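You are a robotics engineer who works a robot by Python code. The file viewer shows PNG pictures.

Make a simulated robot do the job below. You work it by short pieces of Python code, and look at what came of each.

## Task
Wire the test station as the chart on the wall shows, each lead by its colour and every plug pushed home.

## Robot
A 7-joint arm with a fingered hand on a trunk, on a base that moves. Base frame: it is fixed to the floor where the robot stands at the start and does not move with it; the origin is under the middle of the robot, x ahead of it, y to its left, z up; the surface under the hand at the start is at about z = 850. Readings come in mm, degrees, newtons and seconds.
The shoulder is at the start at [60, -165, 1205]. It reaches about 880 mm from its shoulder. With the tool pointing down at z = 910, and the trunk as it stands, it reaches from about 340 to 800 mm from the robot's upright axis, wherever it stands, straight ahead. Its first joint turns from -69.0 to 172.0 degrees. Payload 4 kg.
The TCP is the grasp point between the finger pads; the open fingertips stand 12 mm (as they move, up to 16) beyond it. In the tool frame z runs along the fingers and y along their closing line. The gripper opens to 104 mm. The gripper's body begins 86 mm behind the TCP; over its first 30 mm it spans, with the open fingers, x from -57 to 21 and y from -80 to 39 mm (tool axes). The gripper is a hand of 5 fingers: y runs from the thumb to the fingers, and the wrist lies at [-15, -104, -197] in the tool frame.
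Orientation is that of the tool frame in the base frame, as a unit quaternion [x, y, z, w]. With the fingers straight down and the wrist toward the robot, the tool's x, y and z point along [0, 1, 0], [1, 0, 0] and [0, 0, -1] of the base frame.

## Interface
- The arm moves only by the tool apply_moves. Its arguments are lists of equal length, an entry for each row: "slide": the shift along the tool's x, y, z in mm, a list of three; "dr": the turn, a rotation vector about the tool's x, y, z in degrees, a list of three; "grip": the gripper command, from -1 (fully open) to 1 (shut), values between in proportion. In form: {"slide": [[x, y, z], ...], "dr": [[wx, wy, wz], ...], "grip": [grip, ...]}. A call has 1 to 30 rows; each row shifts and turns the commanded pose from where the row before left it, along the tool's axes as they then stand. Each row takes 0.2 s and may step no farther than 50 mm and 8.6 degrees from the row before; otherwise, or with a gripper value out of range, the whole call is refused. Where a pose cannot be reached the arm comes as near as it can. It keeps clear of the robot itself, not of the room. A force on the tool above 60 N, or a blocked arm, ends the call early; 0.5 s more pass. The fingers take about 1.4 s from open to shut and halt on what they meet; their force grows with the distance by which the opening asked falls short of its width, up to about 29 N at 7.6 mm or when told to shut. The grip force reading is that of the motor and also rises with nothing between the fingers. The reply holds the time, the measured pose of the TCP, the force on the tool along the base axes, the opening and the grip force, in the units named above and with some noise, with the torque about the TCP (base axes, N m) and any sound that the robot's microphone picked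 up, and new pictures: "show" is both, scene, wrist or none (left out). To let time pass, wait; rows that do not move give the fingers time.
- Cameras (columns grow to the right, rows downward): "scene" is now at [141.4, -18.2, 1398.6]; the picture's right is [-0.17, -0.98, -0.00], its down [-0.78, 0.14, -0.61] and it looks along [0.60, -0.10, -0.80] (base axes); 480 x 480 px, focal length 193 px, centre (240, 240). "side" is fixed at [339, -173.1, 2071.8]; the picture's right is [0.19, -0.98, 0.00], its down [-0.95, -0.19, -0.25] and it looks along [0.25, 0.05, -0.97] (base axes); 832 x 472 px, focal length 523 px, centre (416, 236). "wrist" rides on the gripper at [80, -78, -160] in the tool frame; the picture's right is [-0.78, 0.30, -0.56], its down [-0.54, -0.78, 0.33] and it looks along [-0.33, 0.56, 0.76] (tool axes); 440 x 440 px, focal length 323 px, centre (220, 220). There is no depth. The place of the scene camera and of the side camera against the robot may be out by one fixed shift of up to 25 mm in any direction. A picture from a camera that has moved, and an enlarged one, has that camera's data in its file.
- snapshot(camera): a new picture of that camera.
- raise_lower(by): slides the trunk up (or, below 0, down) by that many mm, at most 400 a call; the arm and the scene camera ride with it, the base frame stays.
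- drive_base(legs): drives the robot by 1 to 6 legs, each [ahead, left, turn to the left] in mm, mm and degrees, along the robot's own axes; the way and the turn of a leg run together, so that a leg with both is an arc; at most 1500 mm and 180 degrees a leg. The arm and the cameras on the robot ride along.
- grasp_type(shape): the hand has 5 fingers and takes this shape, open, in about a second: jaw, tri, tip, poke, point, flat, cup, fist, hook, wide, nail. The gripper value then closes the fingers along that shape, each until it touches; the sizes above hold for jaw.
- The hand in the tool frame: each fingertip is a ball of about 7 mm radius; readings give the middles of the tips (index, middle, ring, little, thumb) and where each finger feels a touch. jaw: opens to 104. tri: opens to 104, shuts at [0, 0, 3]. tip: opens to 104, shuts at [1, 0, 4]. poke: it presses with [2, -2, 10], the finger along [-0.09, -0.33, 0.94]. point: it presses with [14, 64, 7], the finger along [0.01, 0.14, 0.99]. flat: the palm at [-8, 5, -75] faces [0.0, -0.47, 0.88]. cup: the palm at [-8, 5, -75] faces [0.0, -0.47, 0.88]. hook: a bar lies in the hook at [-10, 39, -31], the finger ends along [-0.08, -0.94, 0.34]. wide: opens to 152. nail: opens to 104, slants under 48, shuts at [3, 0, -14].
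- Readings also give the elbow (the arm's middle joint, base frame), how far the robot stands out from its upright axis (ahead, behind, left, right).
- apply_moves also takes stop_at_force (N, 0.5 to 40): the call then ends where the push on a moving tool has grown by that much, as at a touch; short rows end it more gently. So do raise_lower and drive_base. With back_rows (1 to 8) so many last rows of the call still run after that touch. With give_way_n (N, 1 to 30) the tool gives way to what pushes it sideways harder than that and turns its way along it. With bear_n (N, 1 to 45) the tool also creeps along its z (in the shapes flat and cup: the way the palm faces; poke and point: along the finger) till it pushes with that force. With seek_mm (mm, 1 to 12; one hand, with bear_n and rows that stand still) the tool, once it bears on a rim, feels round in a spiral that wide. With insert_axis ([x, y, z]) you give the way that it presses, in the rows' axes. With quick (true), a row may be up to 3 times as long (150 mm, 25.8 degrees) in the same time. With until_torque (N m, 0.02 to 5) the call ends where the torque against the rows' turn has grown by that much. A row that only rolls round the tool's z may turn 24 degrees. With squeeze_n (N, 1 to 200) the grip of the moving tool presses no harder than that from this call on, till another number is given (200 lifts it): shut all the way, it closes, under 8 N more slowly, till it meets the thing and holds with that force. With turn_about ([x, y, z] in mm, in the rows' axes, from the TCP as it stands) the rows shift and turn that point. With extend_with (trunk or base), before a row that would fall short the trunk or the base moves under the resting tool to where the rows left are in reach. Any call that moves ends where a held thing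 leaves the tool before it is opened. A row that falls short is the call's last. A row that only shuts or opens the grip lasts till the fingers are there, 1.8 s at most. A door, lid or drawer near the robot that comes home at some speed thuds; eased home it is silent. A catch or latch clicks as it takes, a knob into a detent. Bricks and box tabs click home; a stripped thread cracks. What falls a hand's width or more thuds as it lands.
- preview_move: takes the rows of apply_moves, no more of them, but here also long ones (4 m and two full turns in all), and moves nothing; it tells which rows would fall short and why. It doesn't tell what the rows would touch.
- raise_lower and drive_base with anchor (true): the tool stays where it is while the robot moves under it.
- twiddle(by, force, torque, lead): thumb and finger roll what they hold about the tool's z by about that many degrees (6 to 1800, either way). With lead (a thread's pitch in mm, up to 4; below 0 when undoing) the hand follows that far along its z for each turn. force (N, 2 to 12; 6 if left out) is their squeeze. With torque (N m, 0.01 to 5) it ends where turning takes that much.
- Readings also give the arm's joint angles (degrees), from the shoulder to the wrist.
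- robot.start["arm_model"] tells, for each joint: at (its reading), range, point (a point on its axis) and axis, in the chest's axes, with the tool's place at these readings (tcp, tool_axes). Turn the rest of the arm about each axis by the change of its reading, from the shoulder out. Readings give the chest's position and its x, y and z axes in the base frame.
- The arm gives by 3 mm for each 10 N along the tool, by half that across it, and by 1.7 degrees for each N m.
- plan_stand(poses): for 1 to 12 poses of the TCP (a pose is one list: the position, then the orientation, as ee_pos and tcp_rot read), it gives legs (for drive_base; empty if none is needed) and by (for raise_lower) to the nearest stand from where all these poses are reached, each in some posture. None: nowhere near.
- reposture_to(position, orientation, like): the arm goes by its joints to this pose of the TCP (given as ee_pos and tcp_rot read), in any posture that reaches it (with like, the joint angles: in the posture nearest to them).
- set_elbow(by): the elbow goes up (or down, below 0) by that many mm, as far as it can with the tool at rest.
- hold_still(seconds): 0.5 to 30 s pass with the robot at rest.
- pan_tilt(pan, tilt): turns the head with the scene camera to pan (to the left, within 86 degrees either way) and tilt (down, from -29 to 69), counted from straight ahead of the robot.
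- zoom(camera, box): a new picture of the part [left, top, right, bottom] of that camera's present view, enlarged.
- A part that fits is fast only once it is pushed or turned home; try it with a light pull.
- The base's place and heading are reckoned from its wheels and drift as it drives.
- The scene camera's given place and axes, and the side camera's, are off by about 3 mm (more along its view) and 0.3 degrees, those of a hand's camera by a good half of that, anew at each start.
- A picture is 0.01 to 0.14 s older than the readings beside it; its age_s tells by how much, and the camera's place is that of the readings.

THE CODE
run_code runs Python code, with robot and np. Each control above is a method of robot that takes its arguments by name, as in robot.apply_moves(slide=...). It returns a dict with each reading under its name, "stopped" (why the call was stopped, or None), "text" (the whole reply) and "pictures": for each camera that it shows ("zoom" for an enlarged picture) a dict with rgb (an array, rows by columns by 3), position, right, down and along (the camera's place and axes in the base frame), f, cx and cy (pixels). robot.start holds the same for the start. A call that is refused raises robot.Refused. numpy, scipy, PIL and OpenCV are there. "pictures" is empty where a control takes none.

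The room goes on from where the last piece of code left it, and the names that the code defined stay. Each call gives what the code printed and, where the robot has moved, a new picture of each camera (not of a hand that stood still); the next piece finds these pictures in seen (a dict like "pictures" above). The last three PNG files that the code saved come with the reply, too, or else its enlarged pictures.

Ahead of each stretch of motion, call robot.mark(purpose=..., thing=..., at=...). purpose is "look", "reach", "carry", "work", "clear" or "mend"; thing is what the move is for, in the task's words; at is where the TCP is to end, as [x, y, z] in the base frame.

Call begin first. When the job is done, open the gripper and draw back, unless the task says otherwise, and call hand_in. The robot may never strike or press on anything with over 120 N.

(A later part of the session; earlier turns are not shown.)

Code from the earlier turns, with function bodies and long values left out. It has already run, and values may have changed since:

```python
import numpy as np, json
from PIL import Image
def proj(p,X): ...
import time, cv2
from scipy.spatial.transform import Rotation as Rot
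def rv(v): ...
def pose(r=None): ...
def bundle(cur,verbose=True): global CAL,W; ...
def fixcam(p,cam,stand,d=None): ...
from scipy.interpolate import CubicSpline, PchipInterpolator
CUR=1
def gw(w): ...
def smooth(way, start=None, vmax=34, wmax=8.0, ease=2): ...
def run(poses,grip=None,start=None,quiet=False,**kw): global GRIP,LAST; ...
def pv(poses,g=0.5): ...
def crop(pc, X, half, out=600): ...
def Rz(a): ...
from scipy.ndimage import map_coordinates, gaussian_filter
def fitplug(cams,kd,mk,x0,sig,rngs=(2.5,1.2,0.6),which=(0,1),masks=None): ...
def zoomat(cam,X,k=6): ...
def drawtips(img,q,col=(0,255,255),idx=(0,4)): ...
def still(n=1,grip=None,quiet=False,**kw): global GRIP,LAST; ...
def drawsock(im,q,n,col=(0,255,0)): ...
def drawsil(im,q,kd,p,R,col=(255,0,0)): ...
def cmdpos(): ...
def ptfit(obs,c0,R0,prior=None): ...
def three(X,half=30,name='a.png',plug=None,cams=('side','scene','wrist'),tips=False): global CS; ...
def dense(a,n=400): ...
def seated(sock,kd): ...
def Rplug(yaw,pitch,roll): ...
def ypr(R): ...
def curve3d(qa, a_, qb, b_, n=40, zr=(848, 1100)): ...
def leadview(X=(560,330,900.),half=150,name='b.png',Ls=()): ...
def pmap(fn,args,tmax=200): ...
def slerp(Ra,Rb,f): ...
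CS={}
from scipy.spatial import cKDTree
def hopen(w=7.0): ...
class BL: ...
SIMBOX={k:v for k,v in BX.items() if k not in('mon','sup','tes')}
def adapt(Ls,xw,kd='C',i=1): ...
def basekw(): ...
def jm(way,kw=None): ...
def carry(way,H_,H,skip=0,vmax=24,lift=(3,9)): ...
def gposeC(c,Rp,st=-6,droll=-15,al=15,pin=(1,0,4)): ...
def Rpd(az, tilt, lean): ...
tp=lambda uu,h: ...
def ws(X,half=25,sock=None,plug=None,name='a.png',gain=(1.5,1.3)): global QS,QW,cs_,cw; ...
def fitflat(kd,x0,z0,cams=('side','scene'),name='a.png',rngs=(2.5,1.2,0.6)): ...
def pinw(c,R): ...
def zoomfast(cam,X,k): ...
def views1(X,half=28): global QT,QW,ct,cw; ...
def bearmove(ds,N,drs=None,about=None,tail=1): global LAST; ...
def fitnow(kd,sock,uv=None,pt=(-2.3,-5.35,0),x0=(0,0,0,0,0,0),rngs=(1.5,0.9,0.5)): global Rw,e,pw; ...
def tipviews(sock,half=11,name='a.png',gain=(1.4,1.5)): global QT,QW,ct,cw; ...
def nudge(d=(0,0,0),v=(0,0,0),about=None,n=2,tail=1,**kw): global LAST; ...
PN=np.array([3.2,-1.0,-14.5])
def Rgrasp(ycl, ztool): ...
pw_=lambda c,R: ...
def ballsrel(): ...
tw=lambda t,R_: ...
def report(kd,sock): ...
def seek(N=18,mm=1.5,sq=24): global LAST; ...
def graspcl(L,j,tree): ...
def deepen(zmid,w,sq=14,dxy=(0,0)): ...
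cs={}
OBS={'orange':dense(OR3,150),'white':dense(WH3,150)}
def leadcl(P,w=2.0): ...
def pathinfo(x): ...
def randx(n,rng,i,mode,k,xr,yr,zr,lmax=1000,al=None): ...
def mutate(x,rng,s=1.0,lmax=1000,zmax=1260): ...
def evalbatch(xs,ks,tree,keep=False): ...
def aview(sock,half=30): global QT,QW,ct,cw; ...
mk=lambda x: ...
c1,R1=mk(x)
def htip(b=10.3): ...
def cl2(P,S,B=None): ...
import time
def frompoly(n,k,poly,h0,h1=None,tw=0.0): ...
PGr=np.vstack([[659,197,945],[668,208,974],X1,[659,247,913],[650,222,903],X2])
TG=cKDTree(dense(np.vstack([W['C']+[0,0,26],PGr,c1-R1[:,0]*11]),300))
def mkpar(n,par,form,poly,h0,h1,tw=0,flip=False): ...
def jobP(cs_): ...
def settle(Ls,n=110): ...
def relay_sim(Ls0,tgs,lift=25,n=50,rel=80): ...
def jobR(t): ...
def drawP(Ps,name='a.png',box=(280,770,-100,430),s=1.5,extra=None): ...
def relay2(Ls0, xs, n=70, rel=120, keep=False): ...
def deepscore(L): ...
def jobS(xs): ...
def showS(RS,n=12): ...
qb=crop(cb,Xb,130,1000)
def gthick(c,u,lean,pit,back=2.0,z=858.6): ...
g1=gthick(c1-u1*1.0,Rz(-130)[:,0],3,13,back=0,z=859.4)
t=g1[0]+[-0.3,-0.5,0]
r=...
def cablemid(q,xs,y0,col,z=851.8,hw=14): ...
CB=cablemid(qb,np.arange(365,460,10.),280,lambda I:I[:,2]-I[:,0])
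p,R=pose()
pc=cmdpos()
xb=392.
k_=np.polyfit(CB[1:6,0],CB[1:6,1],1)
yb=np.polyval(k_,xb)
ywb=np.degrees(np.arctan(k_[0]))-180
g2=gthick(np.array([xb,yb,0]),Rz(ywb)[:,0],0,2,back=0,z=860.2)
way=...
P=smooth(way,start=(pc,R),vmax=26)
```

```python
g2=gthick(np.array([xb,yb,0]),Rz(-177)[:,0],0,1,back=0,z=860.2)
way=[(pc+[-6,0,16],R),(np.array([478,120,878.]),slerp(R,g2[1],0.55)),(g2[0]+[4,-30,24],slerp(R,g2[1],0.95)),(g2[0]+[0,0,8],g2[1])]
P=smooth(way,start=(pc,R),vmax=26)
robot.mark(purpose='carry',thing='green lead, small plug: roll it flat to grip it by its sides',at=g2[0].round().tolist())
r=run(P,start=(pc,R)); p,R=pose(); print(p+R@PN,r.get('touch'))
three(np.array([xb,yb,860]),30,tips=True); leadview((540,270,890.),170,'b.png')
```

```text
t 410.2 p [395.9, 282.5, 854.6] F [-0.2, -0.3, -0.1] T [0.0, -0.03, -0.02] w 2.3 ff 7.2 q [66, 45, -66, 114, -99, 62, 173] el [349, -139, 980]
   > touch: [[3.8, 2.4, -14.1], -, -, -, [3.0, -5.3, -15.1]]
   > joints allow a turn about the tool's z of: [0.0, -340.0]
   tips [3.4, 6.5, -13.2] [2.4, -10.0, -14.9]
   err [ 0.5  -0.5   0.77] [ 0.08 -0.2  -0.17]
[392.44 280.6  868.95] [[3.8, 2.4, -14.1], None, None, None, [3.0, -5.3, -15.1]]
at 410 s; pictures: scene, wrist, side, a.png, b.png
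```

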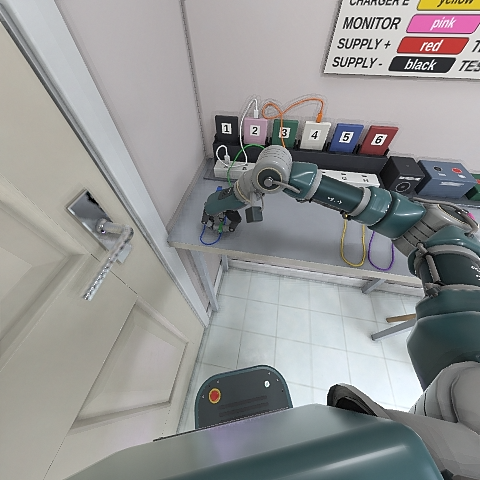

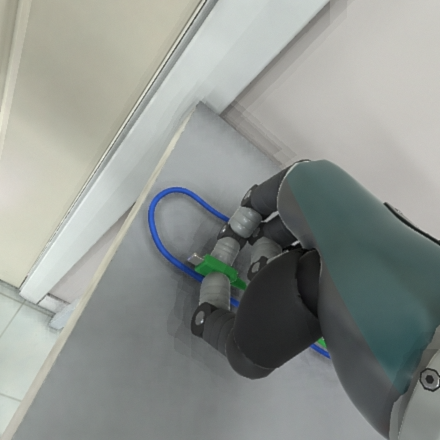

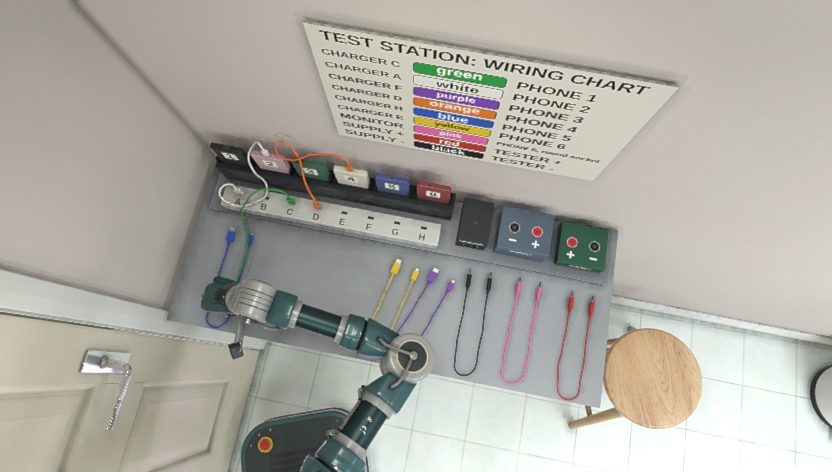

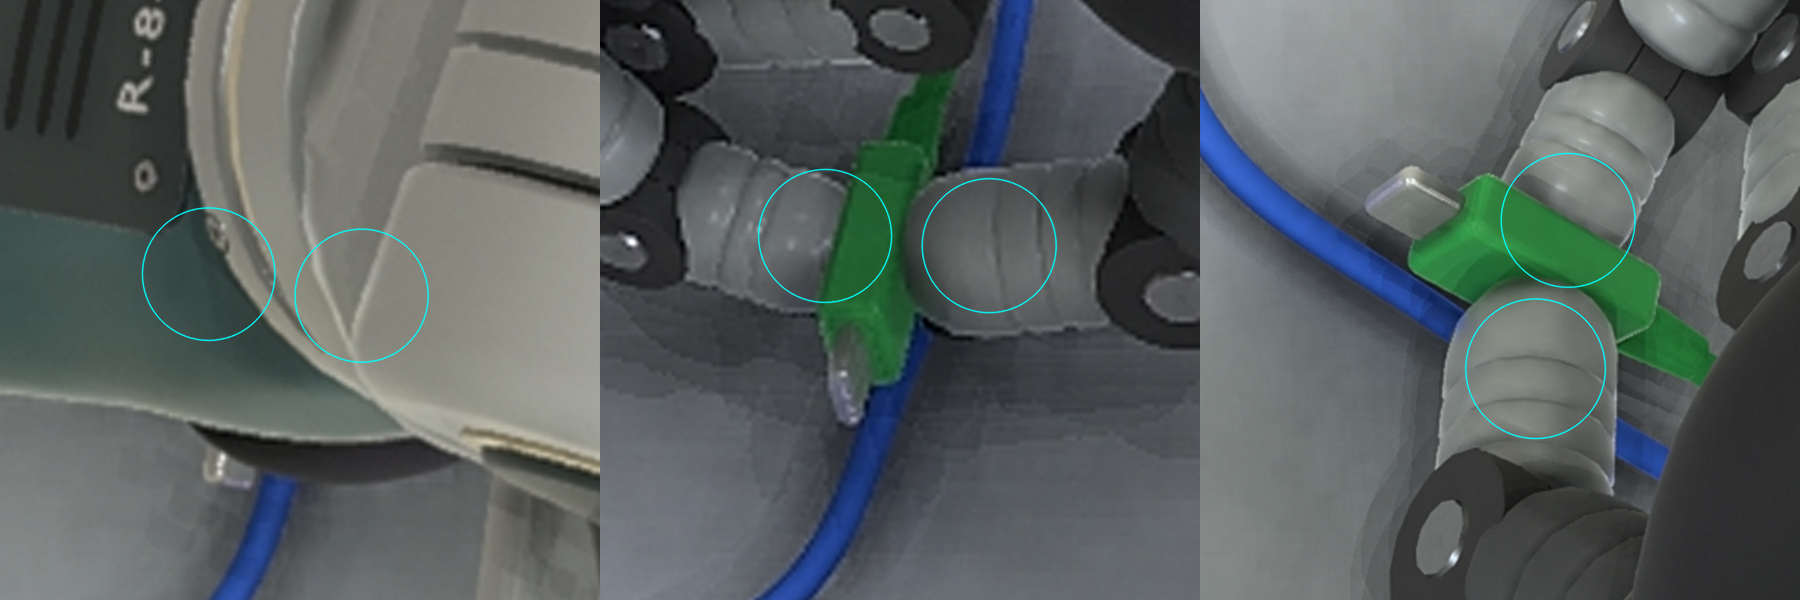

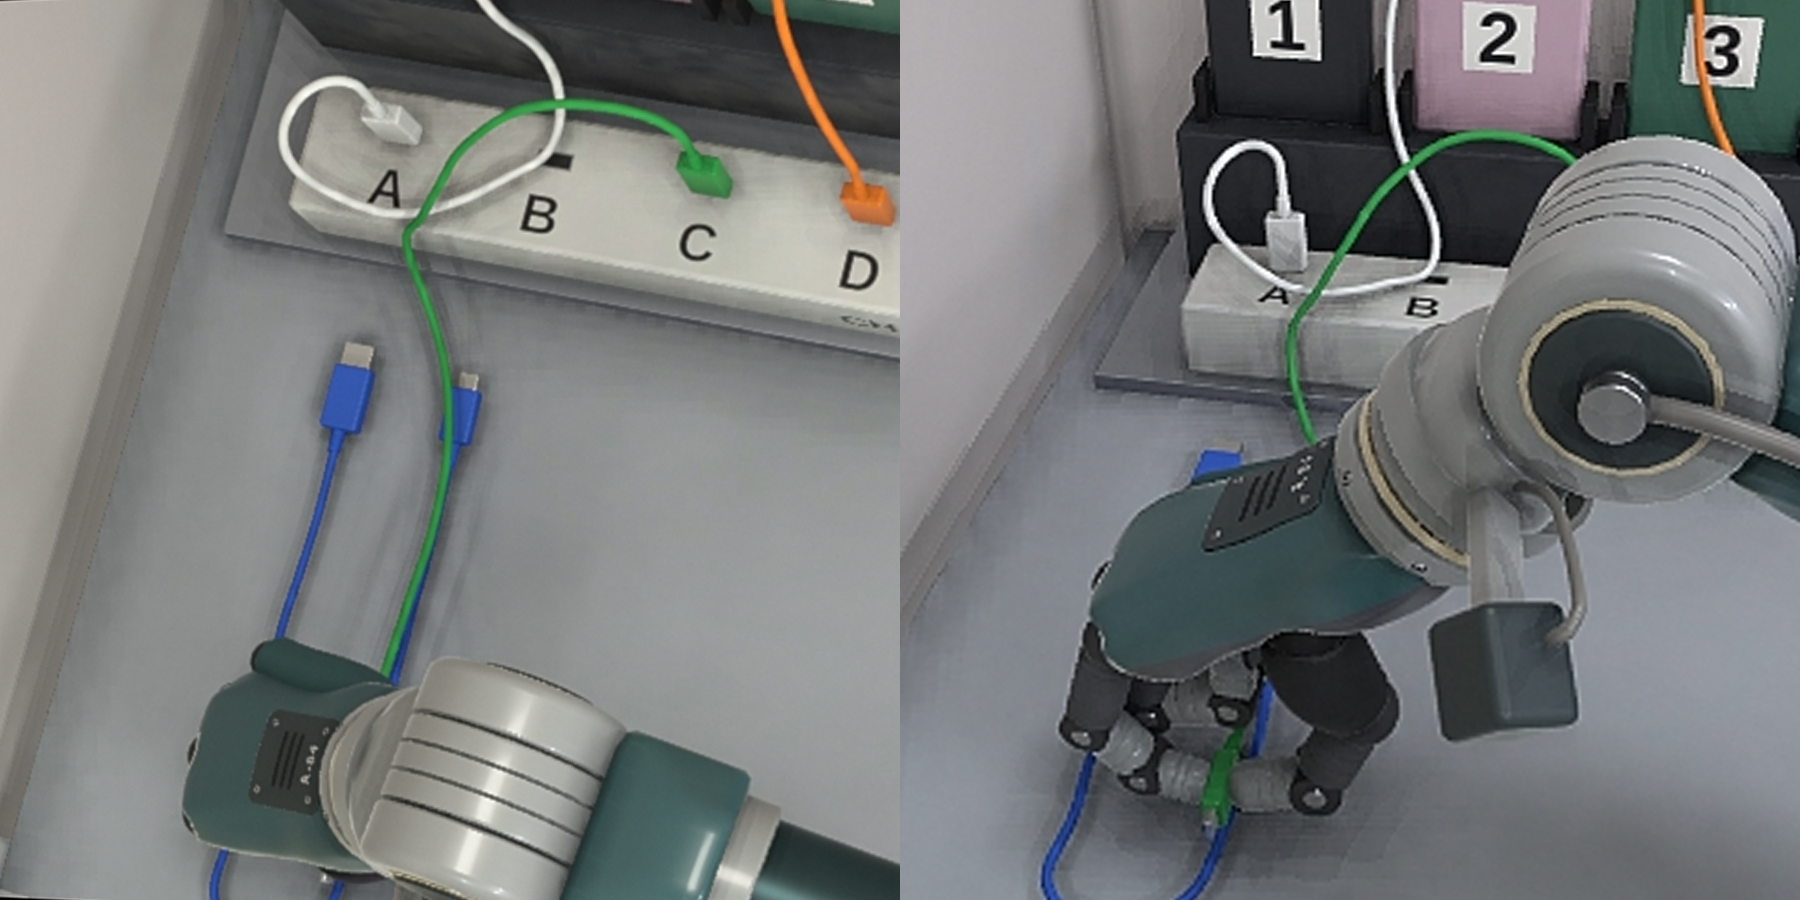

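```python
p,R=pose(); c0=p+R@np.array([3.0,-2.0,-15.5]); R0=Rplug(-177,3,90)
mk=lambda x:(c0+x[:3],rv(np.radians(x[3:]))@R0)
x,fr,Qs=fitplug([CS['scene'][0],CS['wrist'][0]],'C',mk,np.zeros(6),np.array([3,3,3,15,15,15.]),rngs=(2.0,1.2,0.6)); pw,Rw=mk(x); print(x,fr,pw,ypr(Rw))
out=[]
for cam in ('scene','wrist'):
    q=crop(CS[cam][0],np.array([xb,yb,860]),26,800); im=cv2.convertScaleAbs(q['rgb'],alpha=1.4); drawsil(im,q,'C',pw,Rw)
    for u in proj(q,np.c_[CB[:,:2],np.full(len(CB),851.7)]): cv2.circle(im,tuple(map(int,u)),4,(255,255,0),-1)
    out.append(im)
Image.fromarray(np.hstack(out)).save('a.png')
```

```text
[-2.49 -1.31  3.09 -1.5  -0.95  0.68] 0.7203389830508474 [390.13 278.24 872.98] [-176.    2.   92.]
at 410 s; pictures: a.png
```

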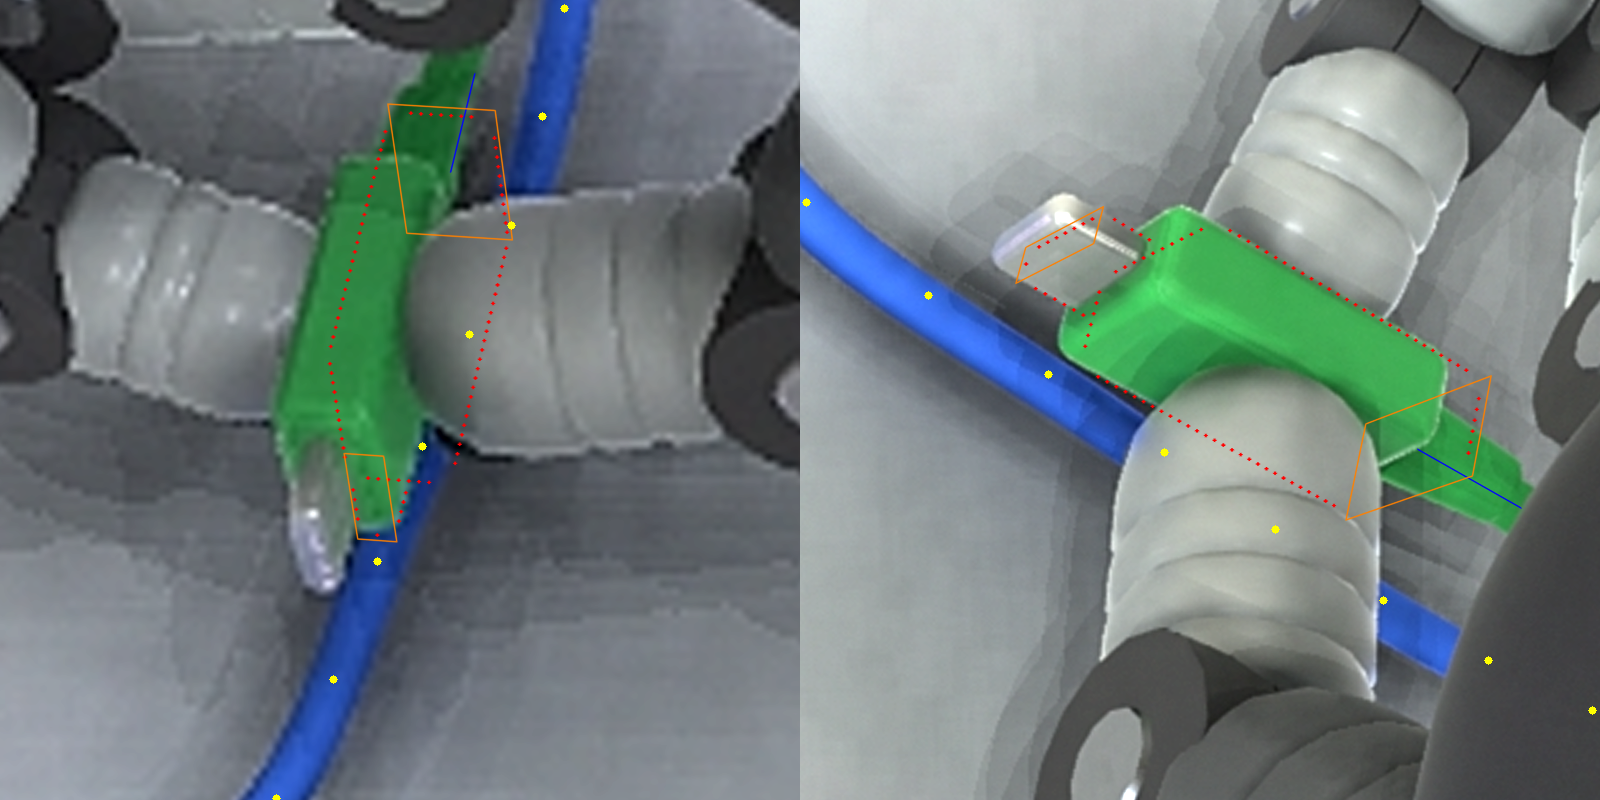

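```python
p,R=pose(); pc=cmdpos()
r=run([(pc+[0.5,0.2,-h],R) for h in (4,7,9,10.3,10.3)],start=(pc,R),stop_at_force=1.2); p,R=pose(); print(p+R@PN,r['stopped'])
r=still(1,grip=gw(18))
def two(X,half=26,cams=('scene','wrist'),gain=1.4,plug=None,tips=False,name='a.png',sock=None,sz=800):
    global CS
    out=[]; CS={}
    for cam in cams:
        c=fixcam(zoomat(cam,X,6 if cam!='wrist' else 3.5),cam,CUR); q=crop(c,X,half,sz); CS[cam]=(c,q); im=cv2.convertScaleAbs(q['rgb'],alpha=gain)
        if plug: drawsil(im,q,*plug)
        if tips: drawtips(im,q)
        if sock: drawsock(im,q,sock)
        out.append(im)
    Image.fromarray(np.hstack(out)).save(name)
two(np.array([xb,yb,856]),tips=True)
```

```text
t 411.7 p [397.0, 284.2, 845.4] F [-0.3, 0.4, -0.3] T [0.01, -0.02, -0.03] w 2.3 ff 7.1 q [66, 45, -66, 113, -100, 62, 173] el [349, -143, 977]
   > touch: [[3.8, 2.3, -13.8], -, -, -, [3.5, -5.3, -13.6]]
   > joints allow a turn about the tool's z of: [0.0, -340.0]
   > stopped in row 5: the force on the tool changed by as much as was asked; the commanded pose now lies on the row's line, as far along as the tool got
   tips [3.4, 6.5, -13.2] [2.4, -10.0, -14.9]
   err [0.86 0.19 2.05] [-0.   -0.    0.11]
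[393.54 282.3  859.75] stopped in row 5: the force on the tool changed by as much as was asked; the commanded pose now lies on the row's line, as far along as the tool got
t 413.2 p [397.1, 284.1, 845.4] F [-0.1, 0.4, 0.1] T [-0.02, 0.01, 0.0] w 17.2 ff 0.2 q [66, 45, -66, 113, -100, 62, 173] el [349, -143, 977]
   > mean force: [0.14, 0.0, 0.03]
   > joints allow a turn about the tool's z of: [0.0, -340.0]
   tips [3.2, 15.8, -13.3] [3.0, -16.6, -14.2]
at 413 s; pictures: scene, wrist, side, a.png
```

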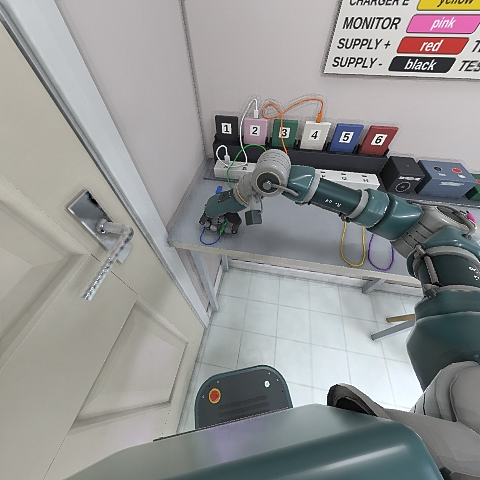

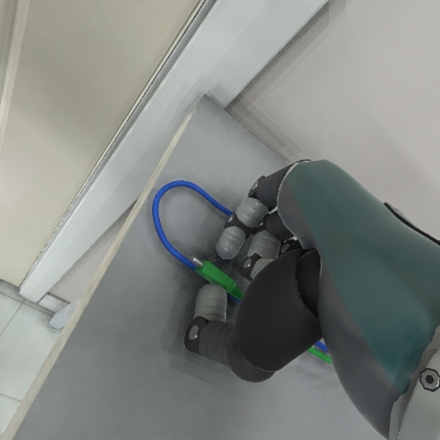

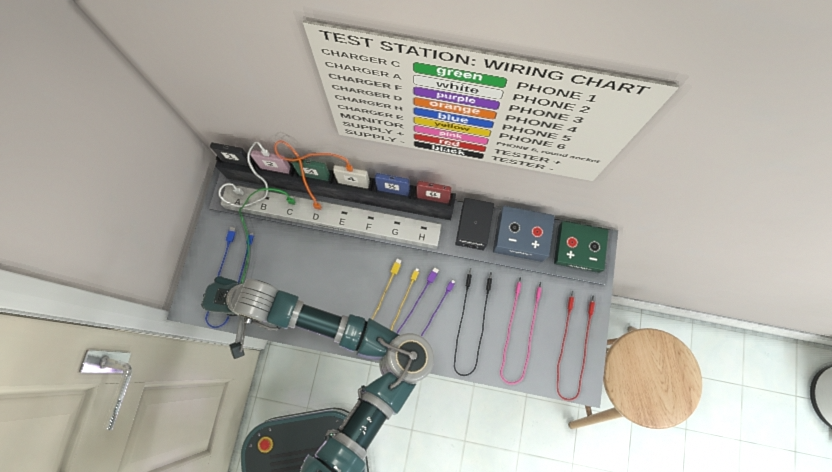

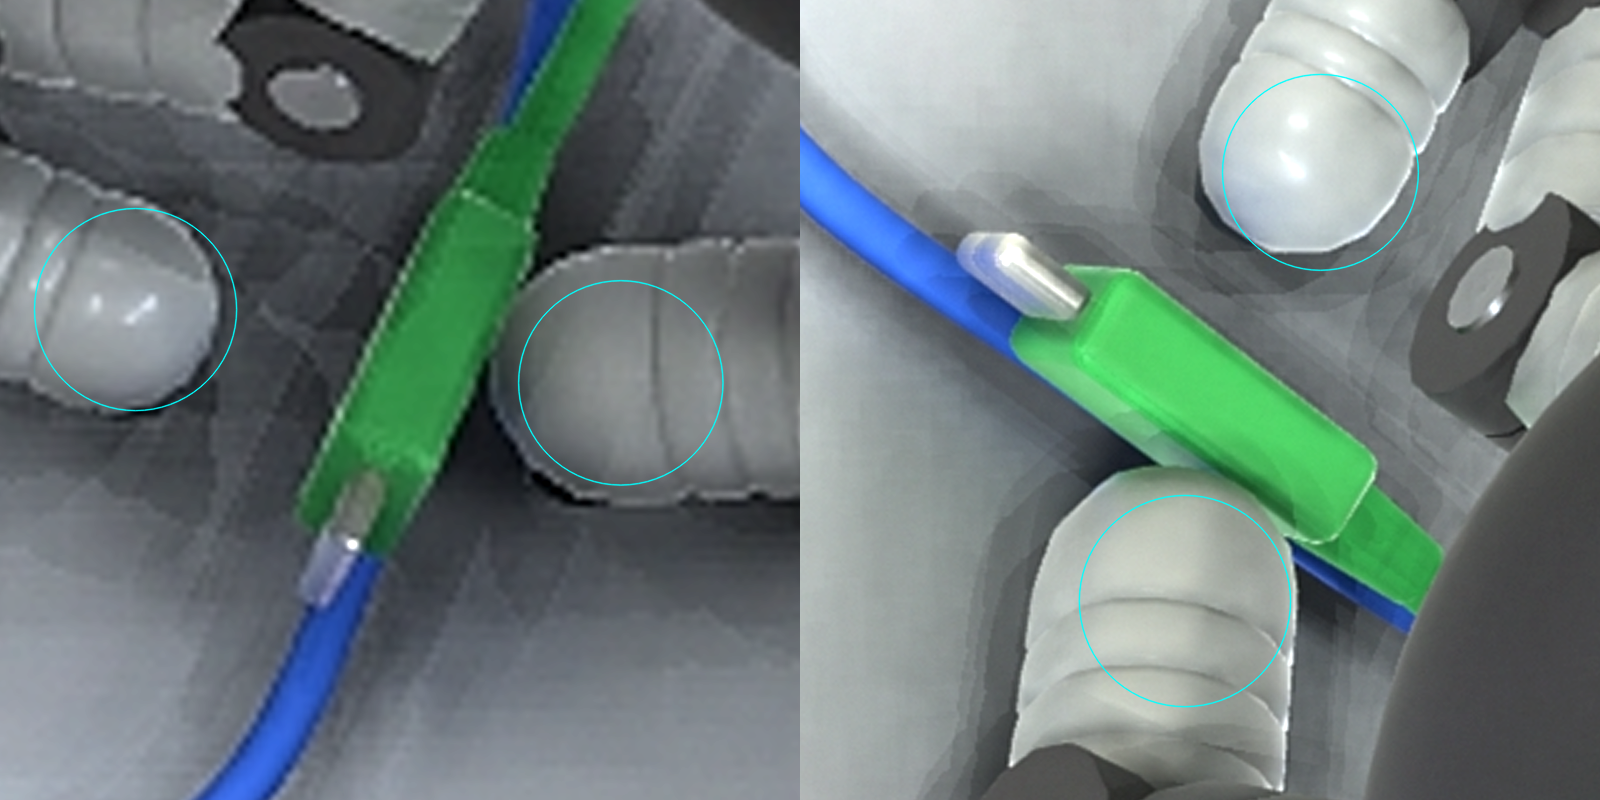

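```python
r=still(1,grip=gw(27)); two(np.array([xb,yb,856]),tips=True)
```

```text
t 413.8 p [397.2, 284.2, 845.4] F [0.1, -0.4, -0.5] T [-0.02, 0.01, -0.01] w 27.4 ff 0.0 q [66, 45, -66, 113, -100, 62, 173] el [349, -143, 977]
   > mean force: [0.28, 0.04, -0.1]
   > joints allow a turn about the tool's z of: [0.0, -340.0]
   tips [1.7, 20.1, -13.4] [1.5, -21.2, -15.3]
at 414 s; pictures: scene, wrist, side, a.png
```

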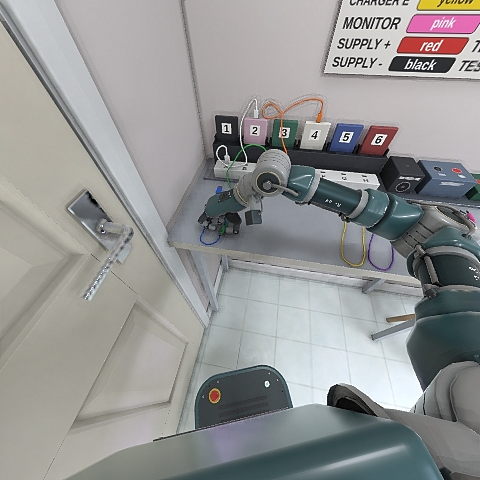

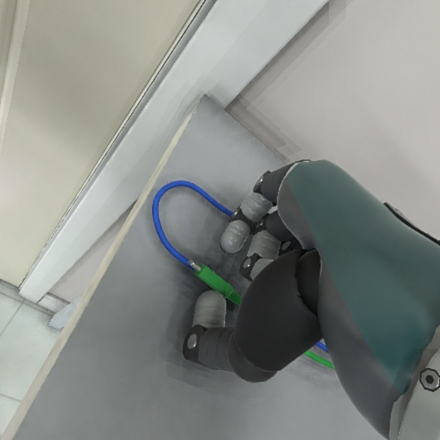

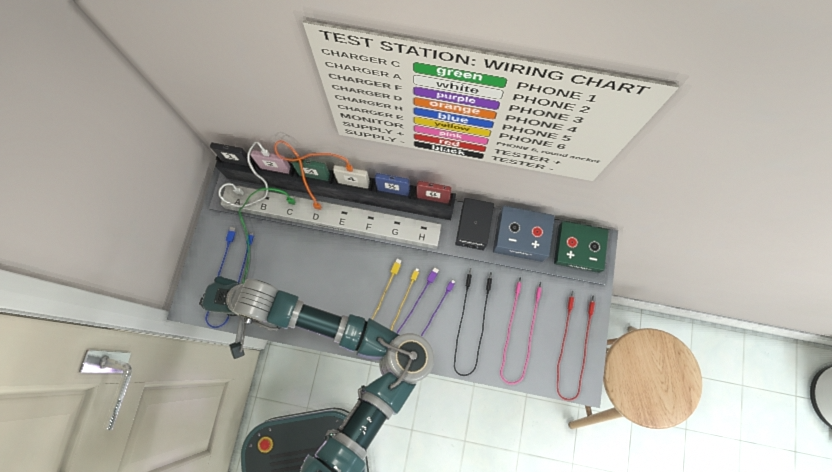

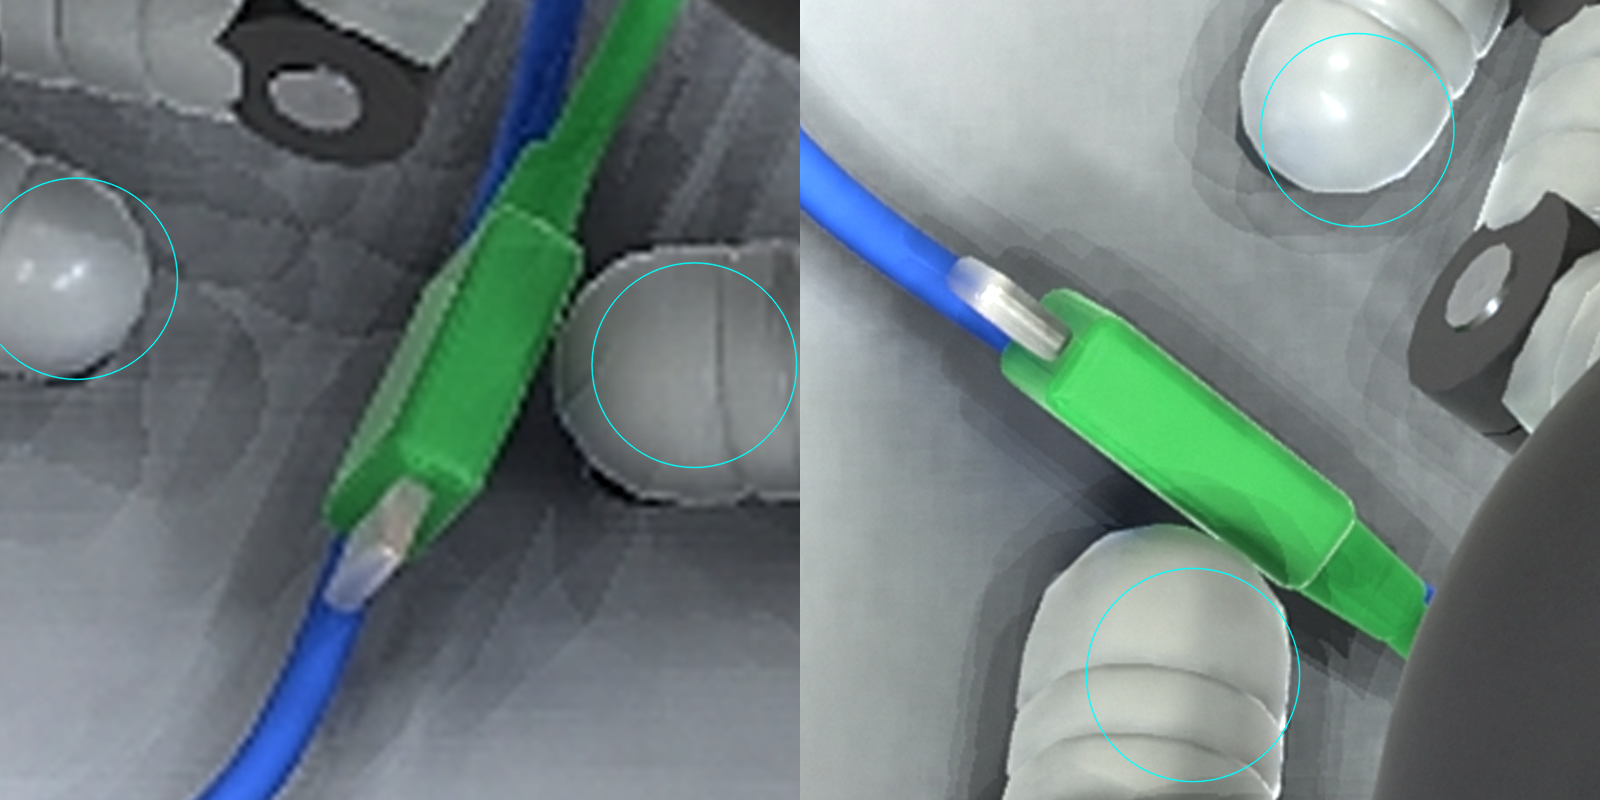

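```python
r=nudge([0.5,-6,0],n=2,tail=1); two(np.array([xb,yb-3,856]),tips=True)
```

```text
t 414.9 p [396.2, 277.3, 846.3] F [0.4, -1.1, 0.1] T [0.02, 0.02, 0.01] w 27.4 ff 0.2 q [65, 46, -66, 114, -99, 61, 172] el [347, -147, 980]
   > joints allow a turn about the tool's z of: [0.0, -340.0]
   tips [1.7, 20.1, -13.4] [1.5, -21.2, -15.3]
at 415 s; pictures: scene, wrist, side, a.png
```

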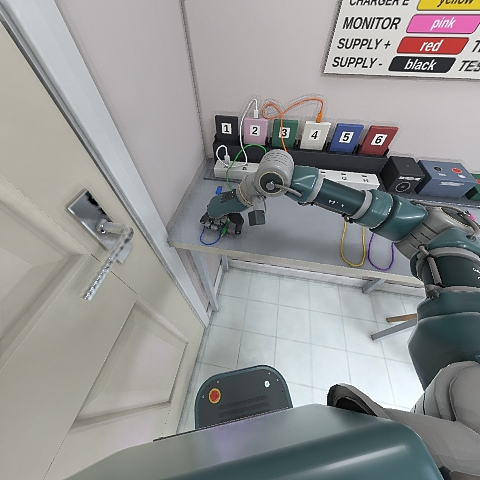

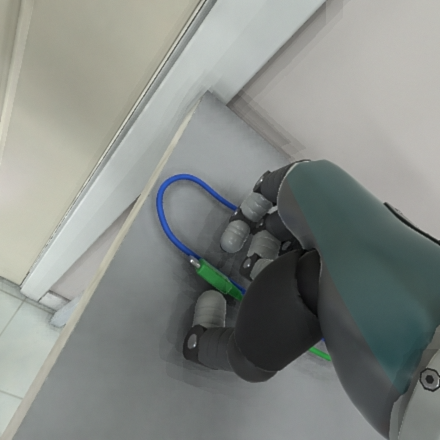

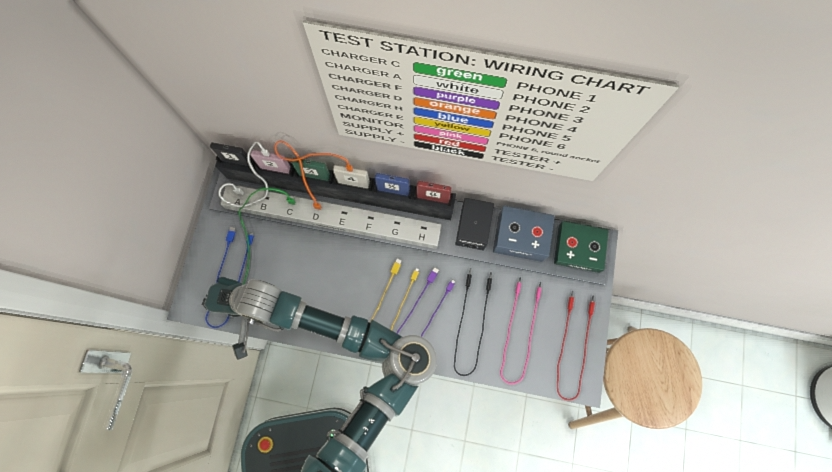

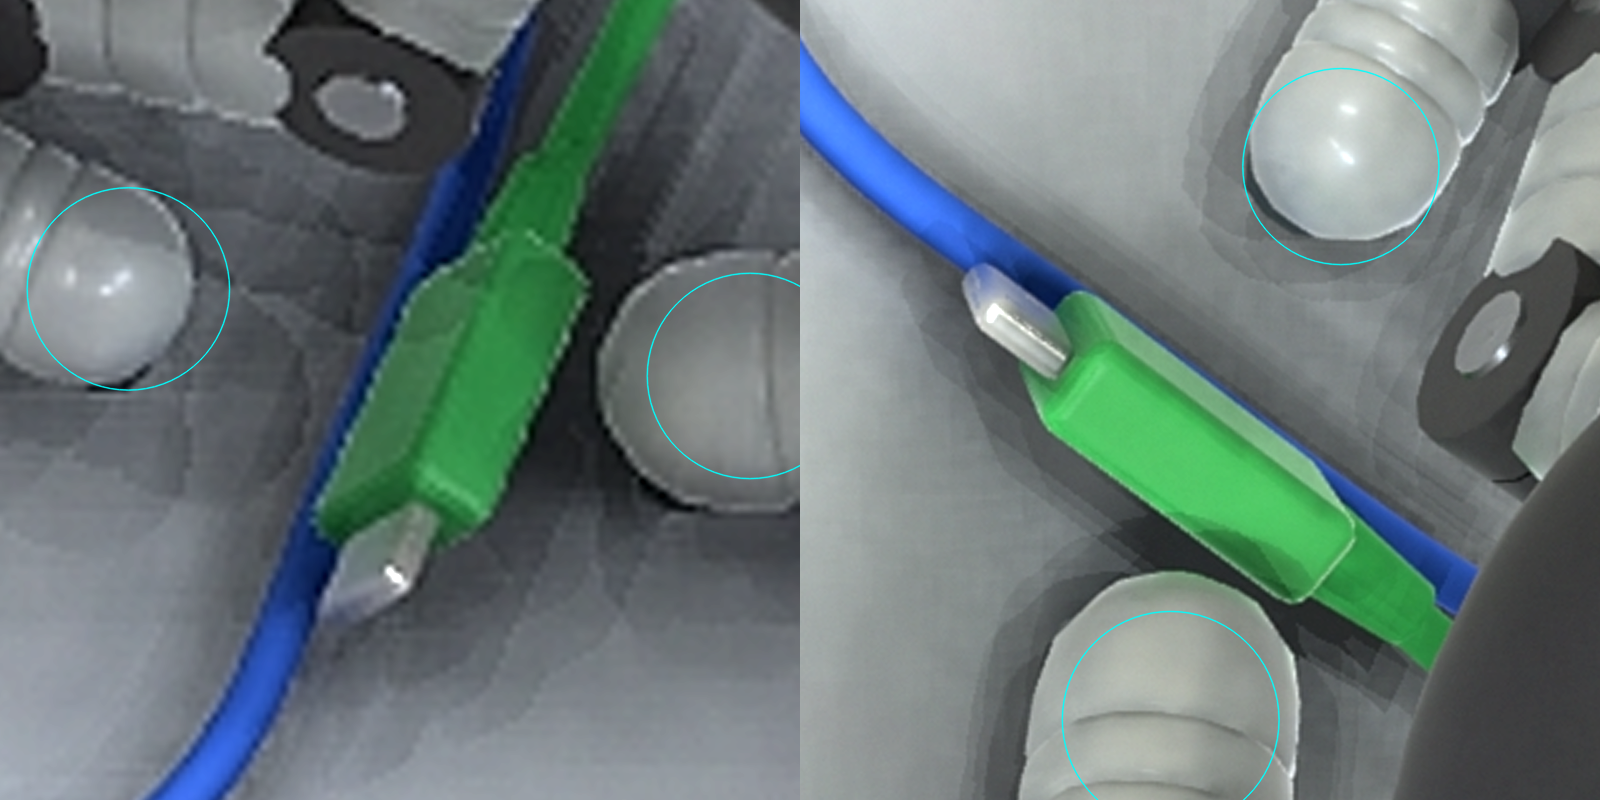

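```python
c0=np.array([391,275.5,856.8]); R0=Rplug(-172,0,45); mk=lambda x:(c0+x[:3],rv(np.radians(x[3:]))@R0)
qs,qw=CS['scene'][1],CS['wrist'][1]
for q in (qs,qw): print({k:proj(q,c0+R0@np.array(v)).round().tolist() for k,v in dict(f_top_l=(11,6,3.5),f_top_r=(11,6,-3.5),r_top_l=(-11,6,3.5),r_top_r=(-11,6,-3.5),f_low_l=(11,-6,3.5),r_low_l=(-11,-6,3.5)).items()})
obs=[(qs,(10.5,5.5,3),(412,467),3),(qs,(10.5,5.5,-3),(490,508),3),(qs,(-10.5,5.5,3),(523,238),3),(qs,(-10.5,5.5,-3),(583,282),3),(qs,(10.5,-5.5,3),(322,518),3),(qs,(-10.5,-5.5,3),(420,285),3),
(qw,(10.5,5.5,3),(305,347),3),(qw,(10.5,5.5,-3),(248,420),3),(qw,(-10.5,5.5,3),(550,522),3),(qw,(-10.5,5.5,-3),(497,597),3),(qw,(10.5,-5.5,3),(272,297),3),(qw,(-10.5,-5.5,3),(510,463),3)]
c2,R2=ptfit(obs,c0,R0); print(c2,ypr(R2))
gt=np.array([(680,130),(640,112),(570,103),(510,113),(465,145),(435,195),(410,230),(415,275),(435,330),(447,400),(440,490)],float); gs=np.array([(670,158),(640,142),(590,135),(540,145),(490,180),(450,230),(420,280),(395,325),(392,370),(410,440)],float)
X3,e3=curve3d(cs['sceneq'],gs,cs['sideq'],gt,n=16); print(np.c_[X3,e3].round(1))
```

```text
{'f_top_l': [438.0, 476.0], 'f_top_r': [521.0, 527.0], 'r_top_l': [470.0, 214.0], 'r_top_r': [550.0, 265.0], 'f_low_l': [316.0, 556.0], 'r_low_l': [351.0, 295.0]}
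{'f_top_l': [297.0, 358.0], 'f_top_r': [238.0, 451.0], 'r_top_l': [578.0, 483.0], 'r_top_r': [520.0, 571.0], 'f_low_l': [247.0, 274.0], 'r_low_l': [516.0, 398.0]}
fit [  0.52  -1.2   -0.03  -4.18   0.85 -12.02] res [ 2.   0.5  0.1  4.6 -2.3 -2.9  1.   0.  -0.3  4.3 -0.1  3.   1.2 -0.8 -0.2  0.1  2.5  1.4  0.3  0.2  0.4 -2.5  0.3  0.4]
[391.52 274.3  856.77] [176.   1.  49.]
[[662.1 202.2 955.2   0.1]
 [662.1 213.5 961.    0. ]
 [660.9 225.6 963.8   0.1]
 [658.7 238.  964.2   0.1]
 [655.3 249.9 962.4   0. ]
 [651.  260.7 958.1   0.1]
 [645.3 269.9 951.8   0. ]
 [633.6 276.8 947.4   0. ]
 [623.2 282.6 941.5   0. ]
 [622.1 289.5 929.5   0. ]
 [622.7 296.5 915.9   0.1]
 [619.7 303.4 904.3   0.1]
 [619.2 309.6 890.3   0.4]
 [612.1 310.  879.5   0. ]
 [603.4 306.6 869.6   0.1]
 [593.  301.  861.9   0. ]]
at 415 s; pictures: none, as the robot has not moved
```

```python
Wl=OBS['white']; Wl=dense(Wl,90); Wl=Wl[(Wl[:,2]<975)&(Wl[:,1]<335)&(np.arange(90)>25)]; SB2=dict(SIMBOX); SB2.update({'w%d'%i:(w_-[2.5,2.5,2],w_+[2.5,2.5,2]) for i,w_ in enumerate(Wl)}); print(len(Wl))
T2_=cKDTree(dense(np.vstack([W['C']+[0,0,26],X3,[560,292,855],[500,280,852],[440,272,854],c2]),300))
def hold_path(b,K,n,its=2):
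    for k in range(n):
        b.hold[1]=(K[:,k,:3],Rot.from_euler('ZYX',K[:,k,3:]*[1,-1,1],degrees=True).as_matrix())
        for _ in range(its): b.it()
    del b.hold[1]
def keyp(b,keys,n):
    c,R=b.plug(1); o=[]
    for j in range(b.B):
        ks=np.array(keys[j] if isinstance(keys,list) else keys,float); y0=ypr(R[j]); y0[0]+=360*np.round((ks[0,3]-y0[0])/360); ks=ks.copy(); ks[:,5]+=180*np.round((y0[2]-ks[0,5])/180)
        K=np.vstack([np.r_[c[j],y0],ks]); t=np.r_[0,np.cumsum(np.linalg.norm(np.diff(K,axis=0)*[1,1,1,.8,.8,.5],axis=1)+1e-3)]; o.append(PchipInterpolator(t,K)(np.linspace(0,t[-1],n+1)[1:]))
    return np.array(o)
def simtwo(cs_):
    Ls=[mkpar('green',p,f,np.vstack([PGr,c1-R1[:,0]*11]),seated('C','A'),(c1,R1),tw,fl) for p,f,tw,fl in cs_]; b=BL(Ls,SB2)
    for k in range(110): b.it()
    A=[b.get(j) for j in range(b.B)]
    hold_path(b,keyp(b,np.array([[574,24,860,-130,-10,92],[568,24,875,-130,-10,92],[475,118,892,-155,-4,92],[394,250,884,-175,1,92],[391,281,860,-177,2,92],[391.5,275,857.5,-180,1,70]]),70),70)
    for k in range(140): b.it()
    return A,[b.get(j) for j in range(b.B)]
def jobP(cs_):
    A,B=simtwo(cs_); o=[]
    for a,b_,c_ in zip(A,B,cs_):
        e1=np.sqrt((TG.query(a.P[1:])[0]**2).mean()); e2=np.sqrt((T2_.query(b_.P[1:])[0]**2).mean()); y1=ypr(a.plug(1)[1]); y2=ypr(b_.plug(1)[1]); w=lambda d:abs((d+90)%180-90)
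        o.append((float(e1+e2+w(y1[2]-99)/6+w(y2[2]-49)/6+np.linalg.norm(b_.plug(1)[0]-c2)/3),c_,round(e1,1),round(e2,1),y1,y2,b_.plug(1)[0].round()))
    return o
rng=np.random.default_rng(3); cand=[((float(np.exp(rng.uniform(np.log(70),np.log(150)))),float(np.exp(rng.uniform(np.log(0.5),np.log(4)))),1,float(np.exp(rng.uniform(np.log(60),np.log(400)))),rng.uniform(0.6,1.5),rng.uniform(0.1,1)),float(rng.choice([0,0,0.25])),float(rng.choice([0,45])),bool(rng.random()<0.3)) for k in range(480)]
t0=time.time(); RS=sorted(sum(pmap(jobP,[cand[i:i+40] for i in range(0,480,40)],150),[]),key=lambda r:r[0]); print(time.time()-t0)
for r_ in RS[:20]: print(round(r_[0],1),np.round(r_[1][0],2).tolist(),r_[1][1:],*r_[2:])
```

```text
34
43.66183400154114
24.6 [102.38, 1.78, 1.0, 173.94, 0.77, 0.55] (0.0, 45.0, False) 9.3 9.1 [-106.  -12.   99.] [-173.    3.   32.] [400. 268. 856.]
25.8 [109.26, 1.24, 1.0, 105.74, 0.86, 0.41] (0.0, 0.0, False) 9.1 10.2 [-108.  -13.   97.] [-172.    4.   31.] [397. 267. 857.]
25.9 [101.07, 1.02, 1.0, 98.58, 1.11, 0.39] (0.0, 45.0, False) 9.0 14.1 [-106.  -12.  100.] [178.   5.  52.] [398. 272. 858.]
26.7 [123.5, 2.76, 1.0, 270.51, 1.22, 0.62] (0.0, 0.0, False) 8.4 10.4 [-108.  -14.   93.] [-174.    2.   28.] [399. 268. 856.]
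27.1 [91.44, 0.57, 1.0, 109.76, 0.94, 0.11] (0.0, 0.0, False) 6.8 7.9 [-107.  -11.   91.] [-178.    1.    1.] [391. 266. 854.]
27.1 [86.96, 0.56, 1.0, 286.12, 0.97, 0.13] (0.25, 0.0, False) 7.8 7.7 [-107.   -6.   91.] [179.   1.   1.] [391. 268. 854.]
27.2 [117.98, 2.7, 1.0, 87.55, 0.98, 0.51] (0.0, 0.0, False) 7.3 10.0 [-108.  -14.   92.] [-173.    4.   26.] [401. 263. 856.]
27.7 [97.52, 2.75, 1.0, 243.18, 0.61, 0.57] (0.0, 45.0, False) 7.3 10.1 [-106.  -10.   94.] [-172.    3.   16.] [400. 266. 855.]
27.8 [86.62, 0.91, 1.0, 82.07, 0.97, 0.16] (0.0, 0.0, False) 7.1 9.2 [-106.   -9.   91.] [176.   2.   3.] [391. 268. 854.]
27.8 [107.41, 1.15, 1.0, 191.93, 0.78, 0.26] (0.0, 45.0, False) 6.9 10.0 [-106.  -13.   92.] [-170.    2.   10.] [395. 265. 854.]
27.8 [81.12, 0.78, 1.0, 305.91, 0.71, 0.37] (0.0, 0.0, False) 9.0 10.8 [-107.   -3.   93.] [177.   2.  85.] [392. 277. 856.]
28.3 [94.37, 0.53, 1.0, 207.83, 1.34, 0.18] (0.0, 45.0, False) 6.9 10.2 [-105.  -10.   92.] [180.   1.   1.] [391. 269. 854.]
28.3 [98.31, 0.89, 1.0, 146.53, 0.97, 0.21] (0.25, 0.0, False) 6.8 9.0 [-107.  -12.   91.] [-175.    2.    4.] [398. 266. 854.]
28.5 [90.55, 0.51, 1.0, 62.14, 0.72, 0.36] (0.0, 45.0, False) 11.6 9.4 [-106.  -10.  116.] [-177.    4.   32.] [392. 269. 857.]
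28.6 [85.59, 0.54, 1.0, 188.06, 1.08, 0.11] (0.25, 0.0, False) 7.6 9.4 [-106.   -7.   91.] [177.   1.   1.] [390. 268. 854.]
28.6 [96.42, 0.93, 1.0, 279.66, 0.9, 0.34] (0.25, 0.0, False) 8.4 9.0 [-108.   -9.   93.] [-175.    2.    4.] [395. 267. 854.]
28.9 [95.03, 0.88, 1.0, 123.9, 1.19, 0.25] (0.0, 0.0, False) 7.1 18.1 [-107.  -11.   92.] [177.   5.  41.] [394. 272. 857.]
29.3 [96.88, 0.56, 1.0, 66.36, 1.49, 0.26] (0.0, 0.0, False) 7.8 12.3 [-108.  -12.   95.] [-180.    3.   12.] [392. 267. 855.]
29.3 [107.75, 1.64, 1.0, 188.55, 0.62, 0.4] (0.25, 45.0, False) 7.8 11.4 [-106.  -13.   93.] [-169.    2.   17.] [398. 265. 855.]
29.4 [73.85, 0.59, 1.0, 67.61, 0.76, 0.24] (0.0, 45.0, False) 8.3 17.6 [-104.   -4.   91.] [173.   5.  60.] [391. 275. 858.]
at 415 s; pictures: none, as the robot has not moved
```

```python
ENS=[RS[i][1] for i in (0,1,2,3,6,7,13,16)]; LG1,LG2=simtwo(ENS)
def jobE(tg):
    Ls=[L for t in tg for L in LG2]; b=BL(Ls,SB2); keys=[np.array([[391,273,860,-180,0,80],[(391+t[0])/2,(273+t[1])/2,865,(t[2]-180)/2,0,80],[t[0],t[1],t[3],t[2],t[4],80]]) for t in tg for L in LG2]
    hold_path(b,keyp(b,keys,30),30)
    for k in range(200): b.it()
    m=len(LG2); return [(t,np.array([np.r_[b.get(i*m+j).plug(1)[0],ypr(b.get(i*m+j).plug(1)[1])] for j in range(m)])) for i,t in enumerate(tg)]
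tg=[(x,y,yw,855,-5) for x in (324,312) for y,yw in ((255,-175),(220,-168),(170,-160))]+[(x,y,yw,857,0) for x in (365,385) for y,yw in ((283,-183),(240,-172),(190,-165))]
RR=sum(pmap(jobE,[tg[i:i+3] for i in range(0,len(tg),3)],100),[]); RR.sort(key=lambda r:r[0])
for t,Y in RR: print(t,'->',Y[:,:3].mean(0).round(),Y[:,:3].std(0).round(),'yaw',(Y[:,3]%360-360).astype(int).tolist(),'pit',Y[:,4].astype(int).tolist(),'ro',((Y[:,5]+90)%180-90).astype(int).tolist())
```

```text
(312, 170, -160, 855, -5) -> [321. 172. 849.] [ 4. 11.  4.] yaw [-194, -198, -195, -194, -195, -153, -157, -152] pit [-10, -10, -3, -31, -8, -3, -6, -3] ro [-56, -48, -57, -29, -50, -47, 0, -76]
(312, 220, -168, 855, -5) -> [321. 222. 846.] [ 4. 10.  3.] yaw [-202, -206, -163, -201, -204, -202, -167, -160] pit [-11, -11, -19, -32, -15, -14, -5, -3] ro [-52, -44, 88, -22, -44, -56, 5, -65]
(312, 255, -175, 855, -5) -> [321. 259. 846.] [4. 7. 4.] yaw [-207, -210, -208, -205, -204, -206, -174, -167] pit [-13, -12, -3, -31, -22, -15, -4, -3] ro [-47, -39, -50, -16, -24, -51, 2, -68]
(324, 170, -160, 855, -5) -> [333. 158. 853.] [4. 6. 2.] yaw [-146, -151, -152, -195, -198, -144, -156, -155] pit [-13, -28, 4, -26, -7, 1, -2, 3] ro [-88, 85, -14, -30, -54, -86, 20, -13]
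(324, 220, -168, 855, -5) -> [331. 209. 852.] [3. 6. 3.] yaw [-159, -164, -160, -202, -206, -156, -164, -165] pit [-3, -29, 0, -29, -9, 2, -2, -1] ro [-38, 83, 9, -20, -47, -61, 21, -22]
(324, 255, -175, 855, -5) -> [329. 242. 852.] [3. 6. 3.] yaw [-165, -209, -168, -205, -210, -161, -172, -170] pit [-15, -10, 1, -29, -11, -3, -2, -1] ro [-89, -45, 5, -12, -40, -85, 17, -37]
(365, 190, -165, 857, 0) -> [376. 181. 854.] [5. 1. 1.] yaw [-147, -144, -148, -146, -145, -151, -153, -151] pit [2, 1, 2, -4, -1, 1, 4, 2] ro [1, 0, 1, -19, -13, 0, 19, 0]
(365, 240, -172, 857, 0) -> [375. 230. 854.] [5. 1. 1.] yaw [-158, -154, -159, -156, -155, -160, -163, -162] pit [2, 1, 2, -6, -1, 1, 4, 2] ro [1, 0, 1, -17, -11, 1, 19, 1]
(365, 283, -183, 857, 0) -> [372. 271. 855.] [4. 1. 1.] yaw [-168, -164, -169, -165, -164, -170, -175, -174] pit [1, 0, 2, -9, -3, 1, 3, 2] ro [1, -1, 1, -31, -22, 0, 17, 0]
(385, 190, -165, 857, 0) -> [395. 182. 854.] [5. 2. 1.] yaw [-144, -141, -151, -144, -143, -149, -151, -149] pit [2, 1, 3, -3, 0, 2, 4, 2] ro [4, 1, 6, -2, 0, 4, 30, 2]
(385, 240, -172, 857, 0) -> [393. 230. 854.] [5. 1. 1.] yaw [-155, -151, -160, -155, -153, -158, -161, -164] pit [2, 1, 3, -5, -1, 2, 4, 2] ro [4, 1, 6, -2, 0, 4, 31, 3]
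(385, 283, -183, 857, 0) -> [392. 272. 854.] [4. 2. 1.] yaw [-166, -162, -169, -166, -164, -172, -176, -175] pit [2, 1, 3, -6, -1, 2, 4, 2] ro [3, 1, 5, -4, -2, 15, 29, 2]
at 415 s; pictures: none, as the robot has not moved
```

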